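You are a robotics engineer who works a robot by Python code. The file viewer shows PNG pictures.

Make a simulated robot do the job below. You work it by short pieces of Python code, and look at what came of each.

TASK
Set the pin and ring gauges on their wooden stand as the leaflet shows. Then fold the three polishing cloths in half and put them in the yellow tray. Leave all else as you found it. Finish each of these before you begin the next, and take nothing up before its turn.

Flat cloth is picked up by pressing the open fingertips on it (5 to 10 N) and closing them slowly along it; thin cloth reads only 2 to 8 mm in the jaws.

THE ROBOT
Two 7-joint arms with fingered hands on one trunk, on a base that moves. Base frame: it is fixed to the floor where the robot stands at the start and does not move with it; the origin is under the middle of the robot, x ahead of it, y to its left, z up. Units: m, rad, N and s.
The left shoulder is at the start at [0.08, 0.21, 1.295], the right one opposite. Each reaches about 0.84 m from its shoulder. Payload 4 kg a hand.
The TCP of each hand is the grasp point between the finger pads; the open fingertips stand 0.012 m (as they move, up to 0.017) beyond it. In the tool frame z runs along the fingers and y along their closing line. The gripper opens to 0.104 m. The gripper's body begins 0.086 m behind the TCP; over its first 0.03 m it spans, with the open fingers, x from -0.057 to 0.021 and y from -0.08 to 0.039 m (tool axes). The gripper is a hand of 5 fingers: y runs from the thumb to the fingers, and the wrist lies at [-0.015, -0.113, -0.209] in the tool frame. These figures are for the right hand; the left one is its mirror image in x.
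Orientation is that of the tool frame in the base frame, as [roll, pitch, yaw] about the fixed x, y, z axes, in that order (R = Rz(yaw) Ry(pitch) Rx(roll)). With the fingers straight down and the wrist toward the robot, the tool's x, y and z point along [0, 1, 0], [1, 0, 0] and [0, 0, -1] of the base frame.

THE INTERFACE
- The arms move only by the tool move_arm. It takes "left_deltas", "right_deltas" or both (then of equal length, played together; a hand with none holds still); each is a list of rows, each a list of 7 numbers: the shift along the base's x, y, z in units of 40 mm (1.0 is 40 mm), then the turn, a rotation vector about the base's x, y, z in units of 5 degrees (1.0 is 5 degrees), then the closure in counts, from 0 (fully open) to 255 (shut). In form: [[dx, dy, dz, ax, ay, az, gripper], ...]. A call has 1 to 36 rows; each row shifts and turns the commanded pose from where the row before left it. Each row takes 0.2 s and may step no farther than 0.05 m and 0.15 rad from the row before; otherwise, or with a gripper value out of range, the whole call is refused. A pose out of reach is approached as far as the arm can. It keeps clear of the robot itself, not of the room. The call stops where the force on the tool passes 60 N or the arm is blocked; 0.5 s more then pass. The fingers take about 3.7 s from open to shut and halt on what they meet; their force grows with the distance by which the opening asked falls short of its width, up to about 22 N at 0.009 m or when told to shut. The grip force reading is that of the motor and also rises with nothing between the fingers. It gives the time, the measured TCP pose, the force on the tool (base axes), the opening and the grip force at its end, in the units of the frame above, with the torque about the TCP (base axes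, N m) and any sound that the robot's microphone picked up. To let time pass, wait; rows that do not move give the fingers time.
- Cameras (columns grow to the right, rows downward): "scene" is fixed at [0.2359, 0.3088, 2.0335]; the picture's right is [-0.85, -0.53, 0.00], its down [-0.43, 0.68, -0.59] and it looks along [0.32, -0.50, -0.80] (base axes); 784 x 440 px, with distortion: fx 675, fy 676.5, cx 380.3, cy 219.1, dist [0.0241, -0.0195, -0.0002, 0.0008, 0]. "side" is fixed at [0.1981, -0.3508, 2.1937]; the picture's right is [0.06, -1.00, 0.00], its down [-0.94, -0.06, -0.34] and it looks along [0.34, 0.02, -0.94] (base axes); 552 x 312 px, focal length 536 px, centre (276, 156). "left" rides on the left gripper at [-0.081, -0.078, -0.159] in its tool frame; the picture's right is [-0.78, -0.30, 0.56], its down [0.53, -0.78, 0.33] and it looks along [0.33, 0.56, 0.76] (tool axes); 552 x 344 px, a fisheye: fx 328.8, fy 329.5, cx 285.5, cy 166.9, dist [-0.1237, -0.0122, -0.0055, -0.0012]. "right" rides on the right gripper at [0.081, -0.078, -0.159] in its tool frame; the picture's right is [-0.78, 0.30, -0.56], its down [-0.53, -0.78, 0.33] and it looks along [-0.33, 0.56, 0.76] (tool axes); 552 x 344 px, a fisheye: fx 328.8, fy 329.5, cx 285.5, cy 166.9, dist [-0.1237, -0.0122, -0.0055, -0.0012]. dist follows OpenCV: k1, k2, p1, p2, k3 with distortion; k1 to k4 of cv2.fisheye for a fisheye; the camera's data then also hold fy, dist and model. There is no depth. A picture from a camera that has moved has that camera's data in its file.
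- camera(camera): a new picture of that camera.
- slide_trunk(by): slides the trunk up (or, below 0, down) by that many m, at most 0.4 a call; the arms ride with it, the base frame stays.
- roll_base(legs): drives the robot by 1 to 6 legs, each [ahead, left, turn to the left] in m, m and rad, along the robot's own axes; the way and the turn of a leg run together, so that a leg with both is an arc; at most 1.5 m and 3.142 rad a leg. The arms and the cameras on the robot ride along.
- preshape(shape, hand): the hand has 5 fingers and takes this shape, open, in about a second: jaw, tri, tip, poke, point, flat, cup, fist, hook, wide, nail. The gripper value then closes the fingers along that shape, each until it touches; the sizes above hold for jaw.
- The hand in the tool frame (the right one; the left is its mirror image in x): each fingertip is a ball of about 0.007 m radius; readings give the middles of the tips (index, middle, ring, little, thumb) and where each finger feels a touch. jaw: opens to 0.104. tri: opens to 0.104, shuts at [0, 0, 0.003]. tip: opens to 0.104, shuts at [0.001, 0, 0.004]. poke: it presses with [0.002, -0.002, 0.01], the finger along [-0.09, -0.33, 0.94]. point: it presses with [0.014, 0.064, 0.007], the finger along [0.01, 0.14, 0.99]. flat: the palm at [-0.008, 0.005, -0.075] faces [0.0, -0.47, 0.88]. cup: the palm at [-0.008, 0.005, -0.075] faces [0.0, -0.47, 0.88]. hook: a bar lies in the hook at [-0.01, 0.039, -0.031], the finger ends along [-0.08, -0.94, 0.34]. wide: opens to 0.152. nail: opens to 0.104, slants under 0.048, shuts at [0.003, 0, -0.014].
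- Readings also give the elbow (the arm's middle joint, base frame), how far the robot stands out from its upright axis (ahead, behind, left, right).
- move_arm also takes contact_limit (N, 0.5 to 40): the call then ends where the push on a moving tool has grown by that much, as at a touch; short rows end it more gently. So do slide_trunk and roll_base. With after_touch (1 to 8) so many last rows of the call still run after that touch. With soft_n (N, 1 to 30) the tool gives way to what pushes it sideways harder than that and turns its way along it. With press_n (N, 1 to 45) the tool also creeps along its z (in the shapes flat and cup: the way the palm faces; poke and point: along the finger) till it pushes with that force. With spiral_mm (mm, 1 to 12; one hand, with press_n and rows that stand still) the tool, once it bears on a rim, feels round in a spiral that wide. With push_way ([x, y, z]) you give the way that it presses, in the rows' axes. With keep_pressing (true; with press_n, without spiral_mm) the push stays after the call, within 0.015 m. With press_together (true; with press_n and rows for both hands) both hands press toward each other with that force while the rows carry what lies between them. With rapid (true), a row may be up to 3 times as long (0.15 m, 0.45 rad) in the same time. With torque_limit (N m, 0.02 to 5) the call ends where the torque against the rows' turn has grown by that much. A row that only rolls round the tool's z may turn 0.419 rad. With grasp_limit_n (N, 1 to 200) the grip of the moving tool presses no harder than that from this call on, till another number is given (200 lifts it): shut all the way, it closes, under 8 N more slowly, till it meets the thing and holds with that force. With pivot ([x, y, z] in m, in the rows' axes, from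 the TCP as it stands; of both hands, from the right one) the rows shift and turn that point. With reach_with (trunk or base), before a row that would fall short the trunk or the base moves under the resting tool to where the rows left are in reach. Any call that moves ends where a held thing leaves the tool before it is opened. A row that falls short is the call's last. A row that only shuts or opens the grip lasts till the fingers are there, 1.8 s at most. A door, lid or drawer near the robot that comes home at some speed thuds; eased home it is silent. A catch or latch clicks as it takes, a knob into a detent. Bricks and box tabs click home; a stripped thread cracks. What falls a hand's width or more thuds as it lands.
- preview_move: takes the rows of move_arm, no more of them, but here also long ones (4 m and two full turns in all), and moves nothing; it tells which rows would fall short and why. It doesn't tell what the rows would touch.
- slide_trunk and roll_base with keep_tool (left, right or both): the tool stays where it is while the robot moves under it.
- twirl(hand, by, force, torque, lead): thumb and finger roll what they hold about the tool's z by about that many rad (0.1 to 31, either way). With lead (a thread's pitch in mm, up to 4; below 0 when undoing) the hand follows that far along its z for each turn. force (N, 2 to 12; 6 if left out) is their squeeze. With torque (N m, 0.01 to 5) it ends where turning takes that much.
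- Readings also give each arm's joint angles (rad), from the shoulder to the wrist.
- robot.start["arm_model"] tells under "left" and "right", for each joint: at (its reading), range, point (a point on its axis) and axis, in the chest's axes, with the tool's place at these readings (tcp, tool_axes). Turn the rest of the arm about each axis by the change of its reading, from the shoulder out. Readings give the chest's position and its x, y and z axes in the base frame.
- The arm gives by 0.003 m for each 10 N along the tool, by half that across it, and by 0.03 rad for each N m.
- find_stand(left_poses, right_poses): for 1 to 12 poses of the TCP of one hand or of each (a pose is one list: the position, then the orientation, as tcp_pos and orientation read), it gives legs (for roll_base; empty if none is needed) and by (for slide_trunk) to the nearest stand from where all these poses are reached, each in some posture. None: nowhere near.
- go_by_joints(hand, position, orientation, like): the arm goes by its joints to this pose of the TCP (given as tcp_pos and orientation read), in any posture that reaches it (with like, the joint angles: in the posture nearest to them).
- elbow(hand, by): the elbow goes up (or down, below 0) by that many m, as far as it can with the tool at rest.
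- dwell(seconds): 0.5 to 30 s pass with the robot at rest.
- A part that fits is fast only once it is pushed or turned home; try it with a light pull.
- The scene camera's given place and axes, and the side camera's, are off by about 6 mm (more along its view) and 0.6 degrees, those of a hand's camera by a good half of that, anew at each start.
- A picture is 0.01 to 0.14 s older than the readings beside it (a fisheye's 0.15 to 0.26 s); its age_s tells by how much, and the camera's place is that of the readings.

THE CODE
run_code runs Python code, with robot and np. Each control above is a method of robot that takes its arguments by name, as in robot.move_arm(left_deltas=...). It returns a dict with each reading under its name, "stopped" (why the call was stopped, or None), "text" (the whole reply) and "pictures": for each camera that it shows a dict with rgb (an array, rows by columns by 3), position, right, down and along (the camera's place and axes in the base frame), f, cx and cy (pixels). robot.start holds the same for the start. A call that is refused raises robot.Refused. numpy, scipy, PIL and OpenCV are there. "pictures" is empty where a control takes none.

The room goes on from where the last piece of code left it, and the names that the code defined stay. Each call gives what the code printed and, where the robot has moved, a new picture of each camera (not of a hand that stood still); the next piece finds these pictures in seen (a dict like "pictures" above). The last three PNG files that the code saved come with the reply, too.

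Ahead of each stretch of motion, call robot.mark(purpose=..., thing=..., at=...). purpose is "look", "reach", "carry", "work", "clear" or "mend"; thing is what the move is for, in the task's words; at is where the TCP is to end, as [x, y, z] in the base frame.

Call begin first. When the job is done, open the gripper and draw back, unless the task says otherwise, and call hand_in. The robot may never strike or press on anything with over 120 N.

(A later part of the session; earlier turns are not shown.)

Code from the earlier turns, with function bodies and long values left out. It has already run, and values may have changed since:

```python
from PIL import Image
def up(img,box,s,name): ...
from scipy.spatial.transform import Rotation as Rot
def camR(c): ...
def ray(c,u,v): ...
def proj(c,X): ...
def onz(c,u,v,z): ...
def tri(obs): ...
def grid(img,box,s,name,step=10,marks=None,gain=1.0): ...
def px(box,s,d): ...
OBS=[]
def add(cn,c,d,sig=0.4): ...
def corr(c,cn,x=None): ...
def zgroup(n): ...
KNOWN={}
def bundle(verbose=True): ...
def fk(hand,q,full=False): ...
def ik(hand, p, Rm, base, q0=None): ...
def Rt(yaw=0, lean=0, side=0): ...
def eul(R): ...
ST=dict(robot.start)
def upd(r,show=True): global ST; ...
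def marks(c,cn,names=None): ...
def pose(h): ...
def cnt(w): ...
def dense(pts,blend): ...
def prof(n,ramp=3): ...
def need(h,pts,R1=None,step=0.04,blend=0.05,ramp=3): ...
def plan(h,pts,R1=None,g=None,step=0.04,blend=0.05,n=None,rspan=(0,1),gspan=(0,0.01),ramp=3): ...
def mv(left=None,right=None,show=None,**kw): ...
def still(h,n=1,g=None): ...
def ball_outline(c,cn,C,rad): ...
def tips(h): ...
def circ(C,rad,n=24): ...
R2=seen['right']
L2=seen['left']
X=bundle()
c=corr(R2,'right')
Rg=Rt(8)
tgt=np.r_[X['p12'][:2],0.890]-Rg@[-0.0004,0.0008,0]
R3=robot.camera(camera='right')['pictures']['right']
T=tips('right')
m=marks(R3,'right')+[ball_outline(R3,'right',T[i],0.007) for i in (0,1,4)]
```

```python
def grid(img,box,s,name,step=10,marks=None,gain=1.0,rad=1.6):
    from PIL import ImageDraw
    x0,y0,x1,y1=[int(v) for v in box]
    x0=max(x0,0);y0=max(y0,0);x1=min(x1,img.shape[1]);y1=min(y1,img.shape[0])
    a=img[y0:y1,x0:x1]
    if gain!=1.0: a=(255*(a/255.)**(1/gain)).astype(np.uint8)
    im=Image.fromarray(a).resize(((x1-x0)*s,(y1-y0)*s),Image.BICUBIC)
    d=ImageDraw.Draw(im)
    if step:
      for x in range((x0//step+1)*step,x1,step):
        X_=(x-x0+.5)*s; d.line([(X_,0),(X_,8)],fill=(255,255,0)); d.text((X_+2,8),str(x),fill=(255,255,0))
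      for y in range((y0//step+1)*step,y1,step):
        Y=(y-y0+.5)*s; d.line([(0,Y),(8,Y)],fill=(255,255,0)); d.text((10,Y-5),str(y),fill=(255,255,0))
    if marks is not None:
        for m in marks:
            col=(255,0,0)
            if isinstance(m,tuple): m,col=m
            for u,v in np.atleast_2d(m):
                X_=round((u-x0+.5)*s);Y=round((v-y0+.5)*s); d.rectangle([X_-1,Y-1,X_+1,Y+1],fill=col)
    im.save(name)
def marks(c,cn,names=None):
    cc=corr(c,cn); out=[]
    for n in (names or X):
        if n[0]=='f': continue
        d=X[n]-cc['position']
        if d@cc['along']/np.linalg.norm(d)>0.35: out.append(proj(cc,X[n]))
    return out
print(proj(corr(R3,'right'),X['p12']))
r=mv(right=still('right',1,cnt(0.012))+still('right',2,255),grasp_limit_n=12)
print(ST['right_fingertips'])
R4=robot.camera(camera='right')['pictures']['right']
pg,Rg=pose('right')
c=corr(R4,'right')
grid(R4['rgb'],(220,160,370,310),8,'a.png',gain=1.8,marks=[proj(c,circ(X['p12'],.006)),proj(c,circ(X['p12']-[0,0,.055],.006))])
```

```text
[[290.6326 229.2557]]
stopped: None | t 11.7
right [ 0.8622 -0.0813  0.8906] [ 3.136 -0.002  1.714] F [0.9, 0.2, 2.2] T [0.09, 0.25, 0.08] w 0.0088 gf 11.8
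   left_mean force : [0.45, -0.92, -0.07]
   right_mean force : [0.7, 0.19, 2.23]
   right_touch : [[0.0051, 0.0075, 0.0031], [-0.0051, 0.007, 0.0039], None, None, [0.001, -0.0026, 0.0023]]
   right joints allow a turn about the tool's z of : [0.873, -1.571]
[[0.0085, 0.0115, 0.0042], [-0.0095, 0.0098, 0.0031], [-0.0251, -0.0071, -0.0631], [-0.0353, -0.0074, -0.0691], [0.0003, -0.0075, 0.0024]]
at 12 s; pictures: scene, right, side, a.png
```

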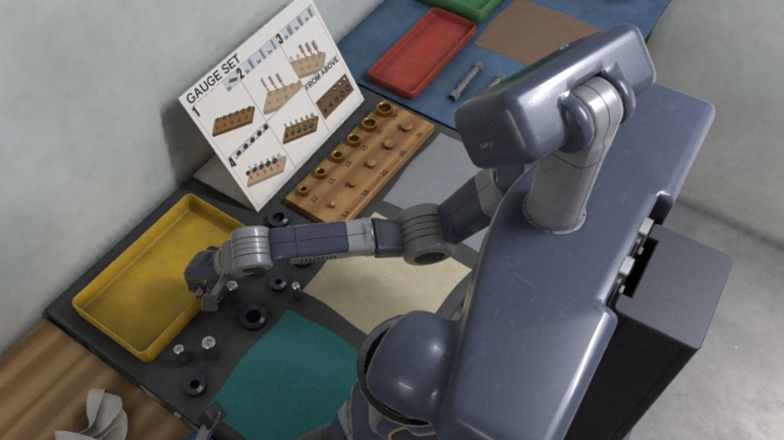

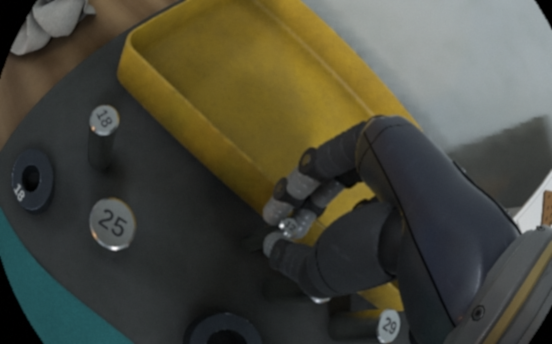

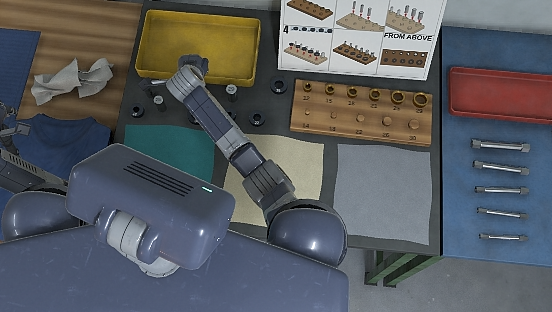

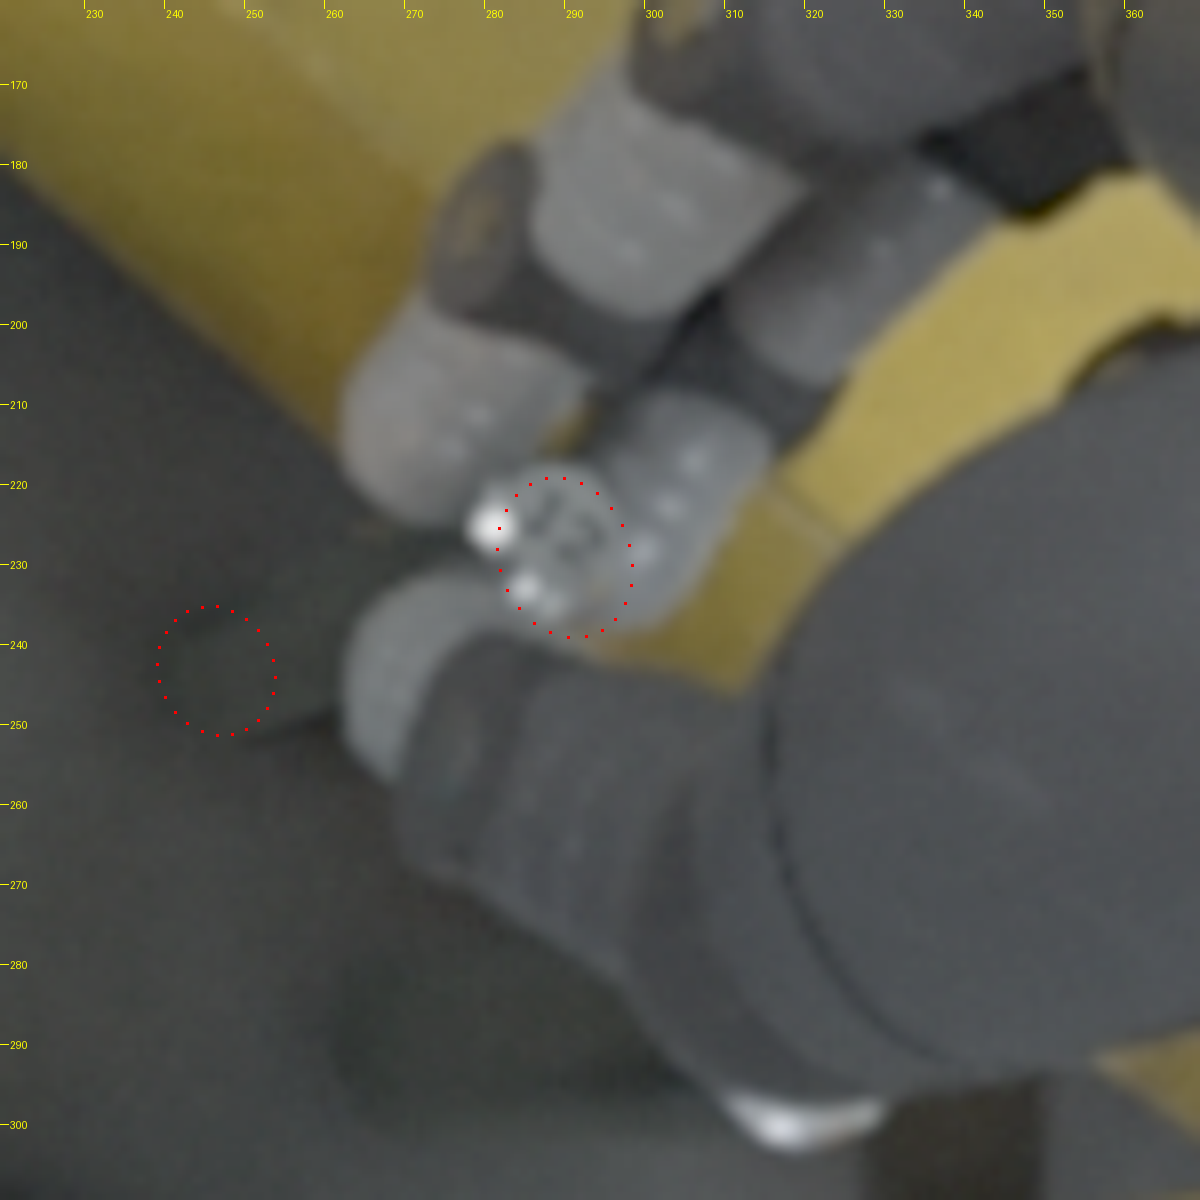

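```python
ZT=0.844
held=Rg.T@(np.r_[X['p12'][:2],ZT]-pg); print(held)
Rb=Rt(5)
tgt=X['b12']+[0,0,0.008]-Rb@held
robot.mark(purpose='carry',thing='pin gauge 12',at=list(tgt))
rr=plan('right',[pg+[-0.003,0,0.085],tgt+[0,0,0.035],tgt],Rb,blend=0.03,step=0.035)
r=mv(right=rr+still('right',1))
print(tgt,len(rr),ST['right_fingertips'])
def viewheld(name='a.png',box=(190,170,340,300),s=9,extra=None,rad=.006,L=.055,gain=1.5):
    global RV
    RV=robot.camera(camera='right')['pictures']['right']; c=corr(RV,'right'); p,R=pose('right')
    B=p+R@held
    m=[proj(c,circ(B,rad)),proj(c,circ(B+[0,0,L],rad))]+[(proj(c,e),(0,255,255)) for e in (extra or [])]
    grid(RV['rgb'],box,s,name,gain=gain,marks=m)
viewheld(extra=[circ(X['b12'],.0105),circ(X['b15'],.012)])
grid(RV['rgb'],(0,100,400,344),3,'b.png',gain=1.3,marks=marks(RV,'right'))
```

```text
[-0.0004  0.001   0.0466]
stopped: None | t 15.1
right [ 0.8758 -0.3988  0.9352] [-3.138 -0.002  1.66 ] F [-0.1, -0.4, 0.2] T [0.11, 0.03, 0.12] w 0.0074 gf 11.9
   right_touch : [[0.0051, 0.0084, 0.003], [-0.0048, 0.0068, 0.0035], None, None, [0.0009, -0.0009, 0.0023]]
   right joints allow a turn about the tool's z of : [2.269, -1.745]
[ 0.876  -0.3985  0.9354] 15 [[0.0085, 0.0115, 0.0042], [-0.0107, 0.009, 0.0029], [-0.0243, -0.0037, -0.0664], [-0.0374, -0.0057, -0.0696], [0.0015, -0.0076, 0.0006]]
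at 15 s; pictures: scene, right, side, a.png, b.png
```

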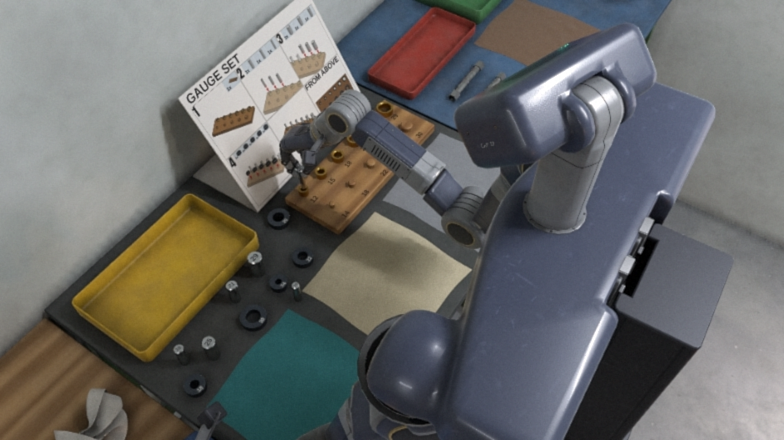

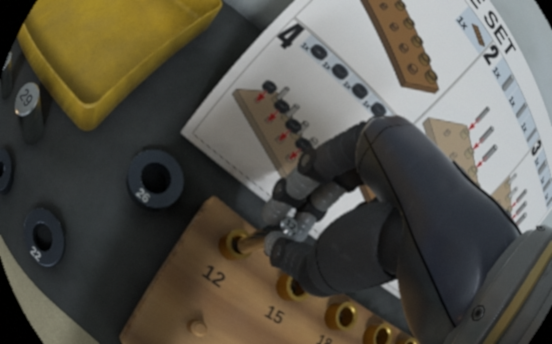

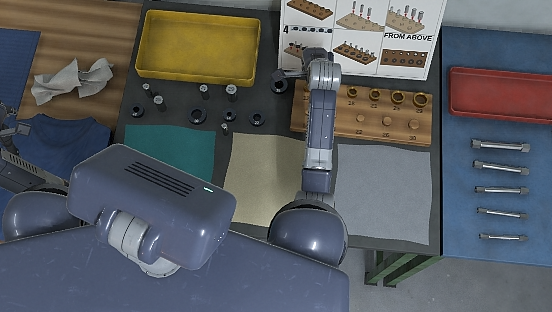

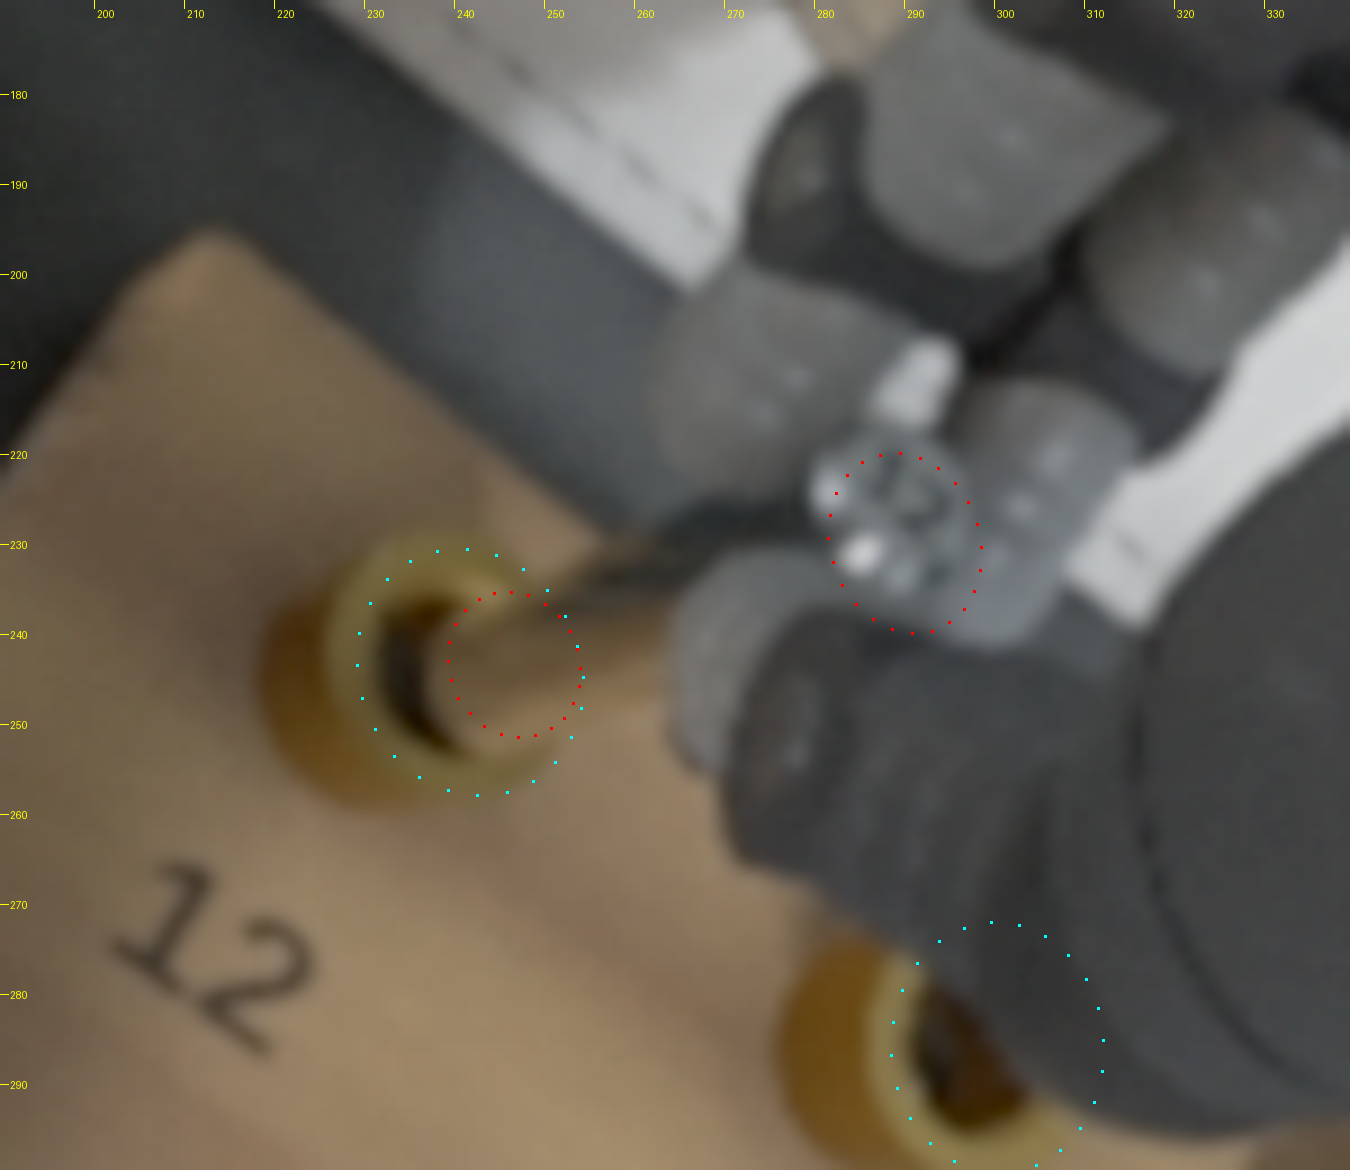

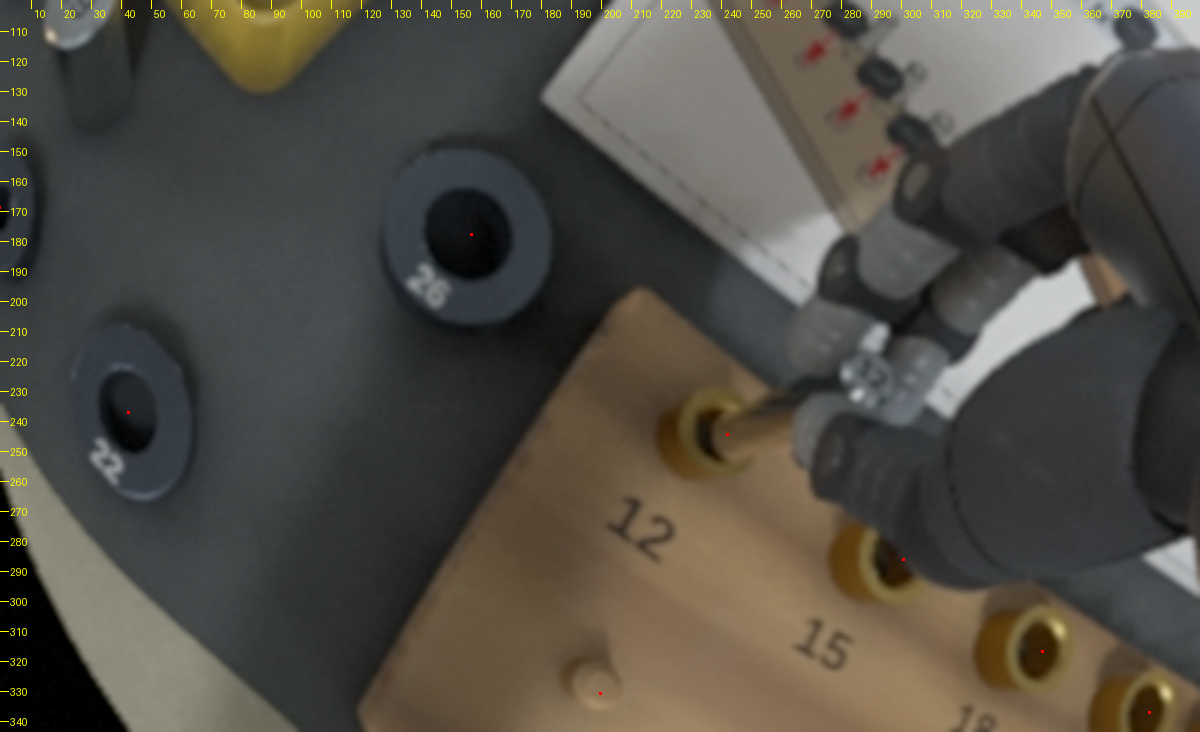

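```python
from scipy.ndimage import map_coordinates, gaussian_filter
def edge_score(img,c,C,rad,arc=None,sig=0.6):
    t=np.linspace(0,2*np.pi,60,endpoint=False)
    Pn=np.c_[np.cos(t),np.sin(t),0*t]
    uv=proj(c,C+rad*Pn); tg=np.roll(uv,-1,0)-np.roll(uv,1,0); nrm=np.c_[tg[:,1],-tg[:,0]]; nrm/=np.linalg.norm(nrm,axis=1)[:,None]
    ctr=uv.mean(0); nrm*=np.sign(((uv-ctr)*nrm).sum(1))[:,None]
    a=np.degrees(np.arctan2(nrm[:,1],nrm[:,0]))%360
    k=np.ones(len(t),bool) if arc is None else ((a-arc[0])%360<=(arc[1]-arc[0])%360)
    f=lambda p: np.stack([map_coordinates(img[...,j],[p[:,1],p[:,0]],order=1,mode='nearest') for j in range(3)],1)
    d=f(uv[k]+0.8*nrm[k])-f(uv[k]-0.8*nrm[k])
    return np.mean(np.sqrt(np.linalg.norm(d,axis=1)))
def fitc(cam,cn,C,parts,rng=0.003,gamma=0.6):
    # parts: list of (dz, radius, arc); fits x,y
    c=corr(cam,cn); img=(cam['rgb']/255.)**gamma*255
    img=gaussian_filter(img,(0.5,0.5,0))
    sc=lambda d: sum(edge_score(img,c,np.array(C)+[d[0],d[1],dz],r_,a) for dz,r_,a in parts)
    best=np.zeros(2)
    for st,n in ((rng/4,4),(rng/12,3),(rng/36,2)):
        g=[best+[i*st,j*st] for i in range(-n,n+1) for j in range(-n,n+1)]
        v=[sc(d) for d in g]; best=g[int(np.argmax(v))]
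    return np.array(C)+[best[0],best[1],0],max(v)
R5=RV; c=corr(R5,'right'); p,R=pose('right')
for ro in (0.010,0.0105,0.011,0.0115,0.012):
    print(ro,fitc(R5,'right',X['b12'],[(0,ro,(90,290))]))
for ri in (0.006,0.0065,0.007,0.0075):
    print(ri,fitc(R5,'right',X['b12'],[(0,ri,(90,270))]))
B=p+R@held
for rr_ in (0.0055,0.006): print('pin',B,fitc(R5,'right',B+[0,0,0.0005],[(0,rr_,(100,220))]))
for n_,ri in (('b18',.009),('b21',.0105)):
    for d in (0.0005,0.001,0.0015): print(n_,d,X[n_],fitc(R5,'right',X[n_],[(0,ri+d,None)]))
grid(R5['rgb'],(210,215,280,270),18,'a.png',gain=1.5)
S5=robot.camera(camera='scene')['pictures']['scene']; cs=corr(S5,'scene')
grid(S5['rgb'],(280,150,330,205),18,'b.png',gain=1.5,marks=[proj(cs,circ(B,.006,12)),proj(cs,circ(B+[0,0,.055],.006,12))])
```

```text
0.01 (array([ 0.8786, -0.3999,  0.8808]), np.float64(4.886866007869881))
0.0105 (array([ 0.879 , -0.4002,  0.8808]), np.float64(4.728529258361628))
0.011 (array([ 0.8793, -0.4005,  0.8808]), np.float64(4.529793779077482))
0.0115 (array([ 0.8802, -0.4005,  0.8808]), np.float64(4.321872670467123))
0.012 (array([ 0.8806, -0.4009,  0.8808]), np.float64(4.226692922680007))
0.006 (array([ 0.8753, -0.3965,  0.8808]), np.float64(6.911945328303023))
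0.0065 (array([ 0.8757, -0.397 ,  0.8808]), np.float64(7.059387809696702))
0.007 (array([ 0.8759, -0.3976,  0.8808]), np.float64(6.966055430008822))
0.0075 (array([ 0.8763, -0.398 ,  0.8808]), np.float64(6.704397743355043))
pin [ 0.8767 -0.3991  0.8886] (array([ 0.8738, -0.3973,  0.8891]), np.float64(6.92225562199963))
pin [ 0.8767 -0.3991  0.8886] (array([ 0.8742, -0.3977,  0.8891]), np.float64(6.87675572386804))
b18 0.0005 [ 0.8687 -0.5212  0.8808] (array([ 0.8679, -0.5199,  0.8808]), np.float64(7.914641566107006))
b18 0.001 [ 0.8687 -0.5212  0.8808] (array([ 0.8678, -0.52  ,  0.8808]), np.float64(7.260254222632134))
b18 0.0015 [ 0.8687 -0.5212  0.8808] (array([ 0.8669, -0.5173,  0.8808]), np.float64(6.6032452217102655))
b21 0.0005 [ 0.8648 -0.583   0.8807] (array([ 0.8634, -0.582 ,  0.8807]), np.float64(6.895165030659301))
b21 0.001 [ 0.8648 -0.583   0.8807] (array([ 0.8628, -0.5822,  0.8807]), np.float64(6.612489931488403))
b21 0.0015 [ 0.8648 -0.583   0.8807] (array([ 0.8623, -0.5827,  0.8807]), np.float64(6.218354627559306))
at 15 s; pictures: a.png, b.png
```

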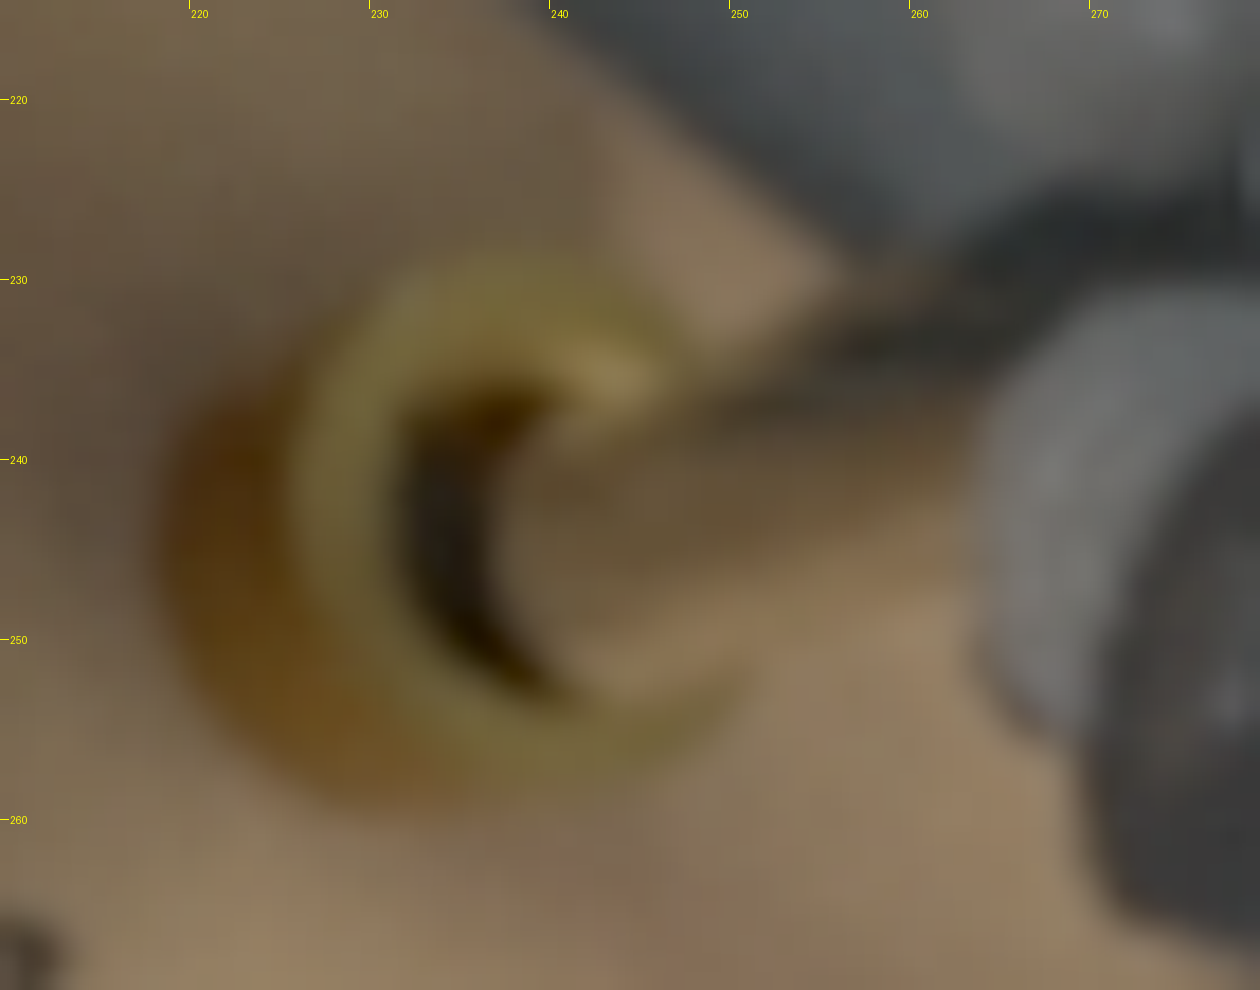

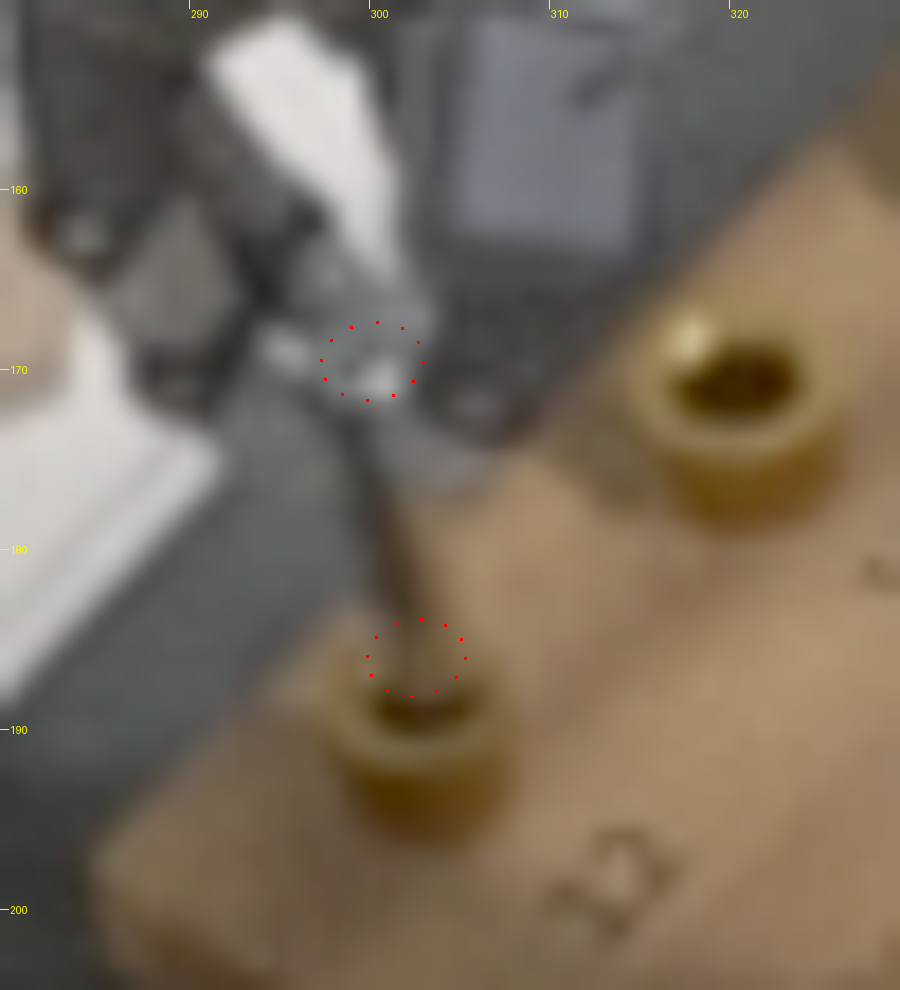

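```python
held=R.T@(np.array([0.8742,-0.3977,0.8886])-p)
H=np.array([0.8758,-0.3972,0.8808])
R1_=Rot.from_euler('y',-2.5,degrees=True).as_matrix()@R
t1=H+[0,0,0.003]-R1_@held
d1=(t1-p); rv=Rot.from_matrix(R1_@R.T).as_rotvec()
rows=[list(d1/2/.04)+list(rv/2/np.radians(5))+[255]]*2+[[0,0,-0.004/.04,0,0,0,255]]*6
robot.mark(purpose='carry',thing='pin gauge 12',at=list(t1-[0,0,0.02]))
r=mv(right=rows,contact_limit=6)
p,R=pose('right'); print('pin foot',p+R@held)
viewheld(extra=[circ(H,.0065)])
```

```text
stopped: stopped in row 8 (right hand): the force on the tool changed by as much as was asked; the commanded pose now lies on the row's line, as far along as the tool got | t 17.5
right [ 0.8763 -0.398   0.9126] [3.1   0.007 1.66 ] F [0.4, 0.5, 1.1] T [-0.1, 0.04, -0.02] w 0.0073 gf 11.8
   right_touch : [[0.005, 0.0085, 0.0027], [-0.0045, 0.0055, 0.003], None, None, [0.0014, -0.0003, 0.0022]]
   right joints allow a turn about the tool's z of : [2.269, -1.92]
   stopped in row 8 (right hand) : the force on the tool changed by as much as was asked; the commanded pose now lies on the row's line, as far along as the tool got
pin foot [ 0.8768 -0.3971  0.866 ]
at 17 s; pictures: scene, right, side, a.png
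```

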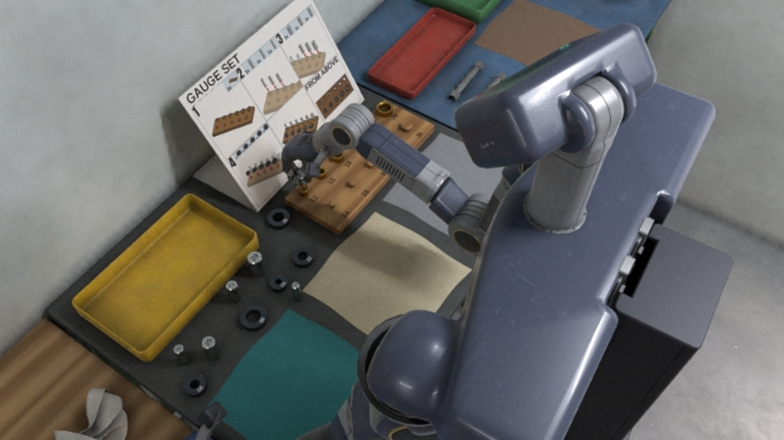

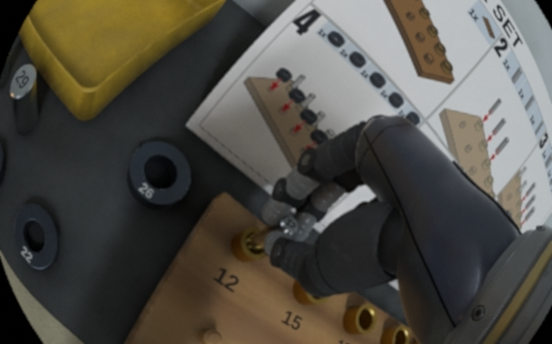

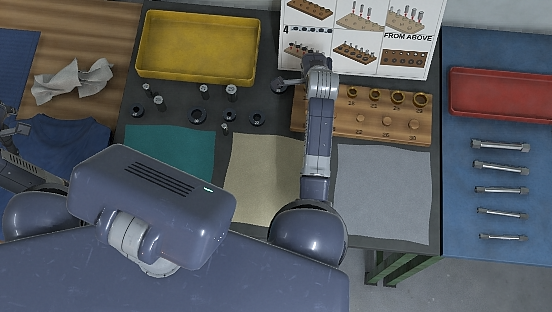

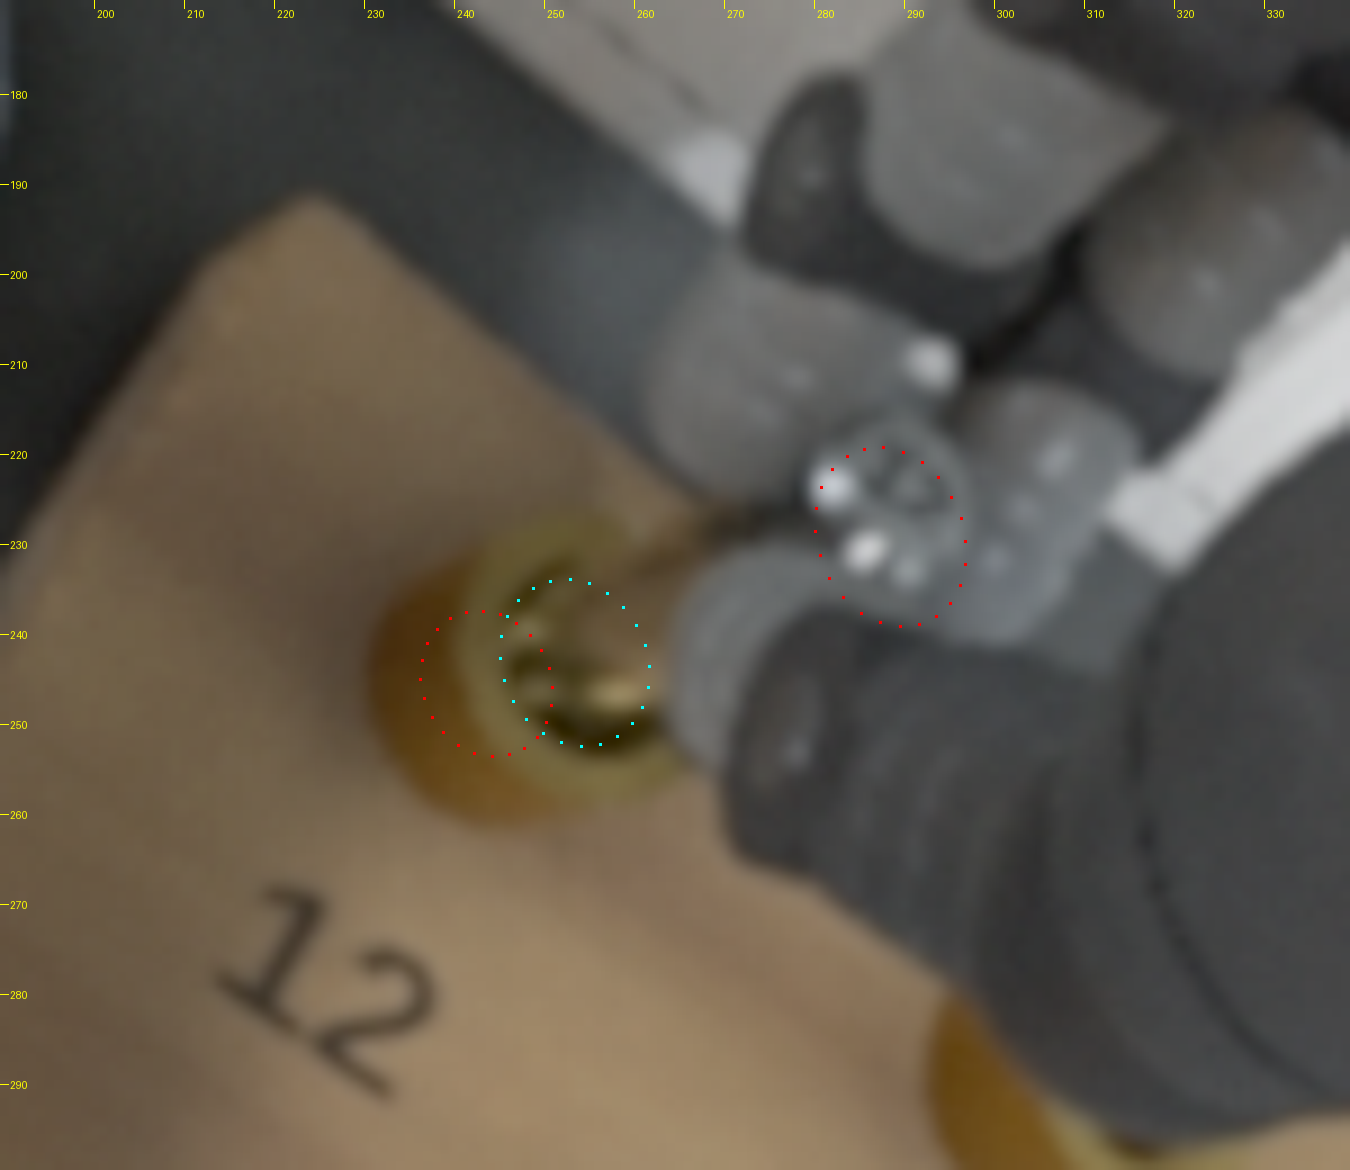

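```python
def addfit(cam,cn,n_,parts,sig=0.5):
    C,s=fitc(cam,cn,X[n_],parts); u,v=proj(corr(cam,cn),C)[0]; OBS.append((cn,cam,n_,u,v,sig)); print(n_,np.round((C-X[n_])*1000,1),round(s,1))
addfit(R5,'right','b12',[(0,.0065,(90,270))]); addfit(R5,'right','b18',[(0,.0095,None)]); addfit(R5,'right','b21',[(0,.011,None)],0.7)
addfit(R5,'right','r26',[(0,.013,None)]); addfit(R5,'right','r22',[(0,.011,None)])
X=bundle(False)
for n_ in X:
    if n_[0] in 'pbrg': print(n_,X[n_],end='; ')
print()
def yoff(d):  # place of a cylinder of diameter d in the tri grip, tool y
    Rr=d/2+0.007
    return -0.001+(Rr-np.sqrt(Rr**2-0.009**2))/2+0.0005
def grasp_pose(n_,yaw,z):
    Rg=Rt(yaw); d=int(n_[1:])/1000
    return np.r_[X[n_][:2],z]-Rg@[-0.0004,yoff(d),0],Rg
def release(w):
    p,R=pose('right'); robot.mark(purpose='clear',thing=CUR,at=list(p+[0,0,0.04]))
    return mv(right=still('right',1,cnt(w)),show=False)
CUR='pin gauge 12'
release(0.028)
p,R=pose('right')
tgt,Rg=grasp_pose('p15',8,0.889)
CUR='pin gauge 15'
robot.mark(purpose='reach',thing=CUR,at=list(tgt))
rr=plan('right',[p+[0,0,0.06],tgt+[0,0,0.075],tgt],Rg,g=cnt(0.028),blend=0.035,step=0.035,rspan=(0.15,0.8))
r=mv(right=rr+still('right',1))
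def viewpin(n_,name='a.png'):
    global RV
    RV=robot.camera(camera='right')['pictures']['right']; c=corr(RV,'right'); rad=int(n_[1:])/2000
    C,s=fitc(RV,'right',X[n_]-[0,0,0.0005],[(0,rad-0.0002,None)]); C[2]=X[n_][2]
    p,R=pose('right')
    print('fit',C,'model',X[n_],'in tool',R.T@(C-p),'want',[-0.0004,round(yoff(2*rad),4)])
    grid(RV['rgb'],(200,160,360,300),8,name,gain=1.6,marks=[proj(c,circ(C,rad)),proj(c,circ(np.r_[C[:2],ZT],rad))])
    return C
C=viewpin('p15')
```

```text
b12 [-1.4  1.9  0. ] 7.1
b18 [-0.8  1.3  0. ] 7.9
b21 [-1.3  1.   0. ] 6.9
r26 [-0.4  0.8  0. ] 6.7
r22 [-0.4  0.3  0. ] 6.3
b12 [ 0.876  -0.3976  0.881 ]; b15 [ 0.8727 -0.4597  0.881 ]; b18 [ 0.868  -0.52    0.8808]; b21 [ 0.8639 -0.5819  0.8809]; b25 [ 0.8602 -0.644   0.8809]; b29 [ 0.8561 -0.7059  0.8809]; g14 [ 0.8009 -0.4002  0.8768]; g18 [ 0.7969 -0.4711  0.8767]; g22 [ 0.7922 -0.5441  0.8768]; g26 [ 0.7879 -0.6156  0.8768]; g30 [ 0.7831 -0.6878  0.8768]; p12 [ 0.8633 -0.0814  0.8987]; p15 [ 0.7378 -0.1829  0.8988]; p18 [0.8401 0.0383 0.8986]; p21 [ 0.8444 -0.1174  0.8987]; p25 [ 0.8023 -0.0005  0.8987]; p29 [ 0.8457 -0.192   0.8988]; r14 [ 0.7902 -0.1883  0.86  ]; r18 [0.7881 0.0665 0.8603]; r22 [ 0.7851 -0.2648  0.8595]; r26 [ 0.8881 -0.3185  0.8596]; r30 [ 0.7845 -0.1     0.8596]; 
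stopped: None | t 22.3
right [ 0.7361 -0.1823  0.8884] [-3.138  0.     1.709] F [1.0, 0.4, 1.6] T [0.13, 0.23, 0.0] w 0.028 gf 0.1
   right joints allow a turn about the tool's z of : [2.793, -3.665]
fit [ 0.7373 -0.1818  0.8988] model [ 0.7378 -0.1829  0.8988] in tool [ 0.0003  0.0013 -0.0104] want [-0.0004, np.float64(0.0011)]
at 22 s; pictures: scene, right, side, a.png
```

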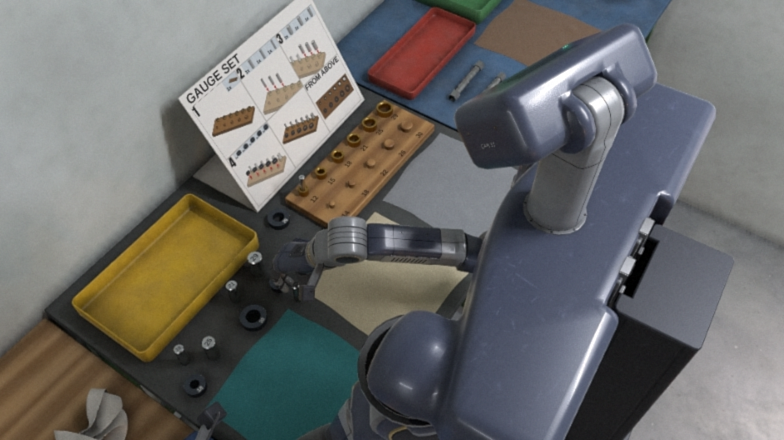

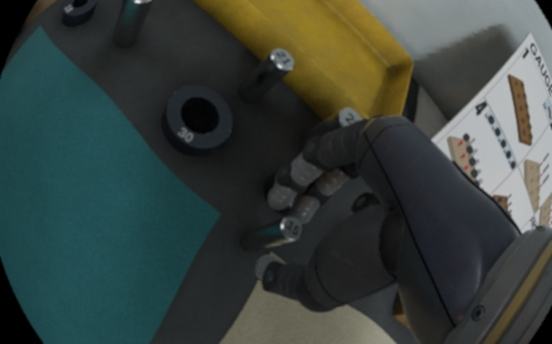

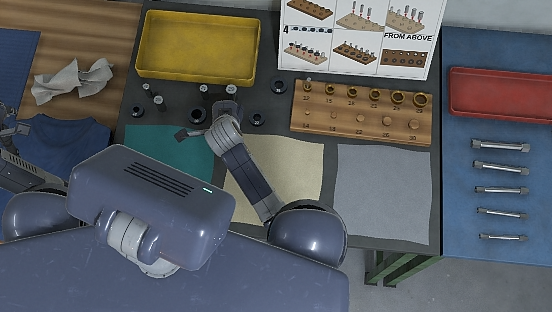

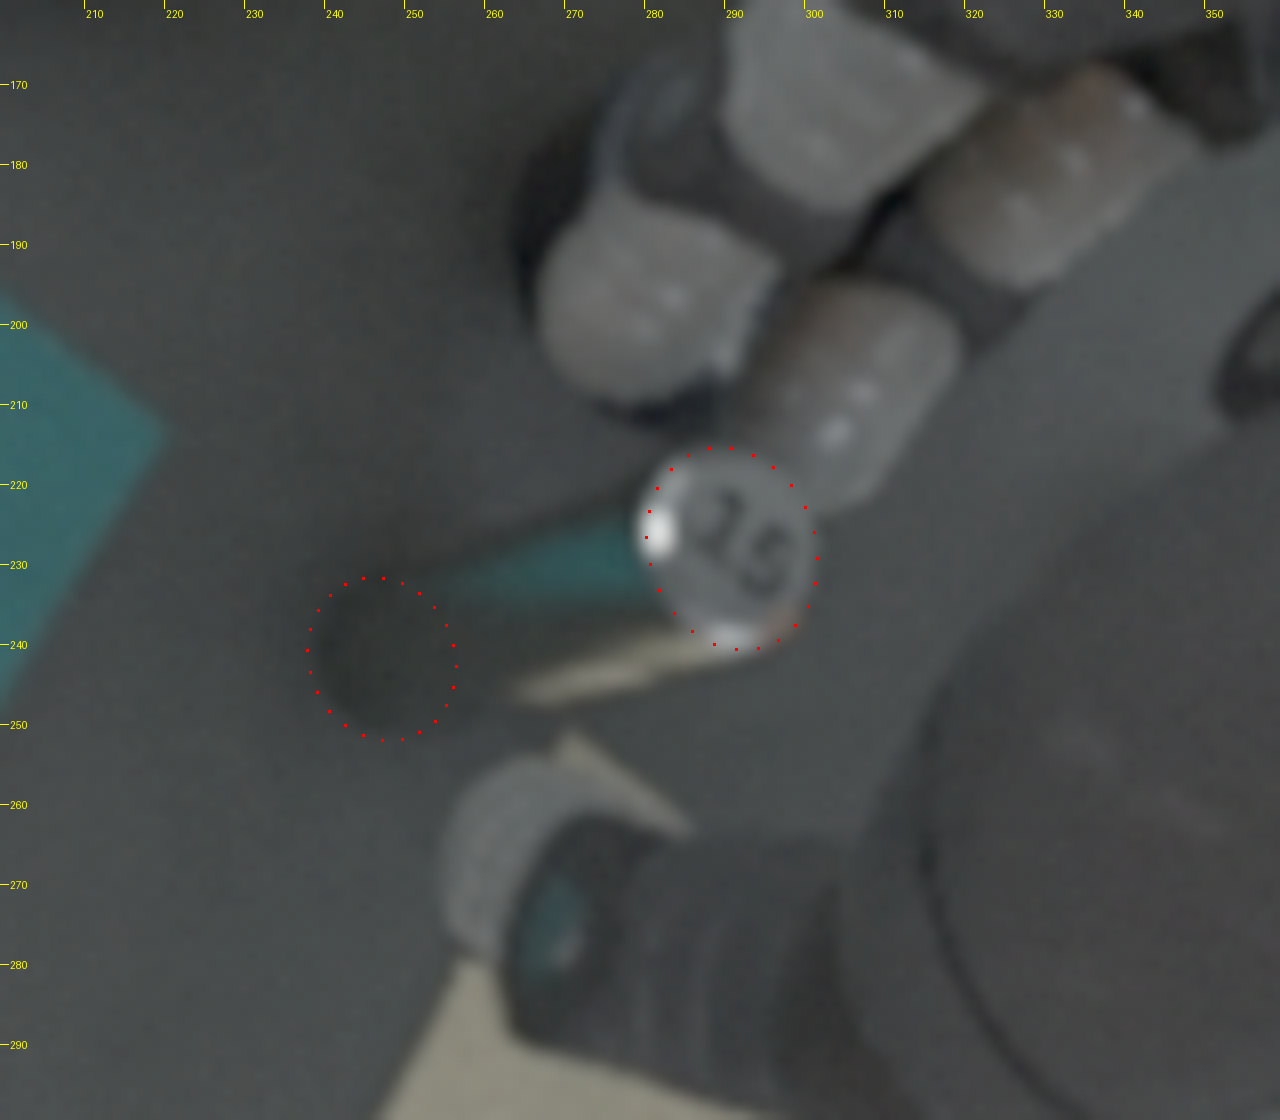

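```python
def linefix():
    for pre,ns in (('b',[12,15,18,21,25,29]),('g',[14,18,22,26,30])):
        A=np.array([X[pre+str(n)] for n in ns]); i=np.arange(len(ns)); co=np.polyfit(i,A,1)
        for k,n in enumerate(ns): X[pre+str(n)]=co[0]*k+co[1]
linefix()
def grip(f):
    r=mv(right=still('right',1,255)+still('right',1,255),grasp_limit_n=f); print(ST['right_fingertips']); return r
def carrypin(n_,C,yaw):
    global held
    pg,Rg=pose('right'); held=Rg.T@(np.r_[C[:2],ZT]-pg)
    Rb=Rt(yaw); tgt=X['b'+n_[1:]]+[0,0,0.008]-Rb@held
    robot.mark(purpose='carry',thing=CUR,at=list(tgt-[0,0,0.023]))
    rr=plan('right',[np.r_[pg[:2],0.985],np.r_[tgt[:2],0.99],tgt],Rb,blend=0.03,step=0.035,rspan=(0.1,0.85))
    return mv(right=rr+still('right',1))
def measure(n_):
    global RV
    rad=int(n_[1:])/2000; bn='b'+n_[1:]
    RV=robot.camera(camera='right')['pictures']['right']; c=corr(RV,'right'); p,R=pose('right'); B=p+R@held
    H,s1=fitc(RV,'right',X[bn],[(0,rad+0.0005,(90,270))],rng=0.002)
    F,s2=fitc(RV,'right',B+[0,0,.0005],[(0,rad-0.0002,(100,230))],rng=0.003); F[2]=B[2]
    Tp,s3=fitc(RV,'right',B+[0,0,.0545],[(0,rad-0.0002,None)],rng=0.003)
    print('hole',H,np.round((H-X[bn])*1000,1),round(s1,1),'foot',F,np.round((F-B)*1000,1),round(s2,1),'top',Tp,np.round((Tp-B)*1000,1),round(s3,1))
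    grid(RV['rgb'],(200,190,330,290),10,'a.png',gain=1.6,marks=[proj(c,circ(F,rad,16)),proj(c,circ(Tp,rad,16)),(proj(c,circ(H,rad+.0005,16)),(0,255,255))])
    return H,F,Tp
grip(12)
carrypin('p15',C,0)
H,F,Tp=measure('p15')
```

```text
stopped: None | t 24.2
right [ 0.7362 -0.1824  0.8885] [-3.138  0.     1.709] F [1.0, 0.4, 1.6] T [0.18, 0.36, -0.1] w 0.0078 gf 9.0
   left_mean force : [0.29, -0.98, -0.35]
   right_mean force : [1.08, 0.44, 1.57]
   right_touch : [[0.0044, 0.0065, 0.0042], [-0.0069, 0.0068, 0.0043], None, None, [0.0005, -0.006, 0.0031]]
   right joints allow a turn about the tool's z of : [2.793, -3.665]
[[0.008, 0.0108, 0.0039], [-0.0102, 0.0108, 0.0038], [-0.0248, -0.0077, -0.0625], [-0.036, -0.007, -0.0672], [0.0004, -0.0109, 0.0019]]
stopped: None | t 28.0
right [ 0.8716 -0.4601  0.9332] [ 3.138 -0.002  1.567] F [0.7, -0.8, 0.4] T [0.36, 0.21, 0.11] w 0.0072 gf 12.2
   right_touch : [[0.0055, 0.0058, 0.0037], [-0.0053, 0.0069, 0.0041], None, None, [-0.0002, -0.0052, 0.0021]]
   right joints allow a turn about the tool's z of : [2.269, -1.745]
hole [ 0.8724 -0.459   0.881 ] [0.2 0.1 0. ] 5.9 foot [ 0.8707 -0.4587  0.8887] [-2.4  0.9  0. ] 7.2 top [ 0.872  -0.4598  0.9432] [-1.2 -0.2 54.5] 5.8
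at 28 s; pictures: scene, right, side, a.png
```

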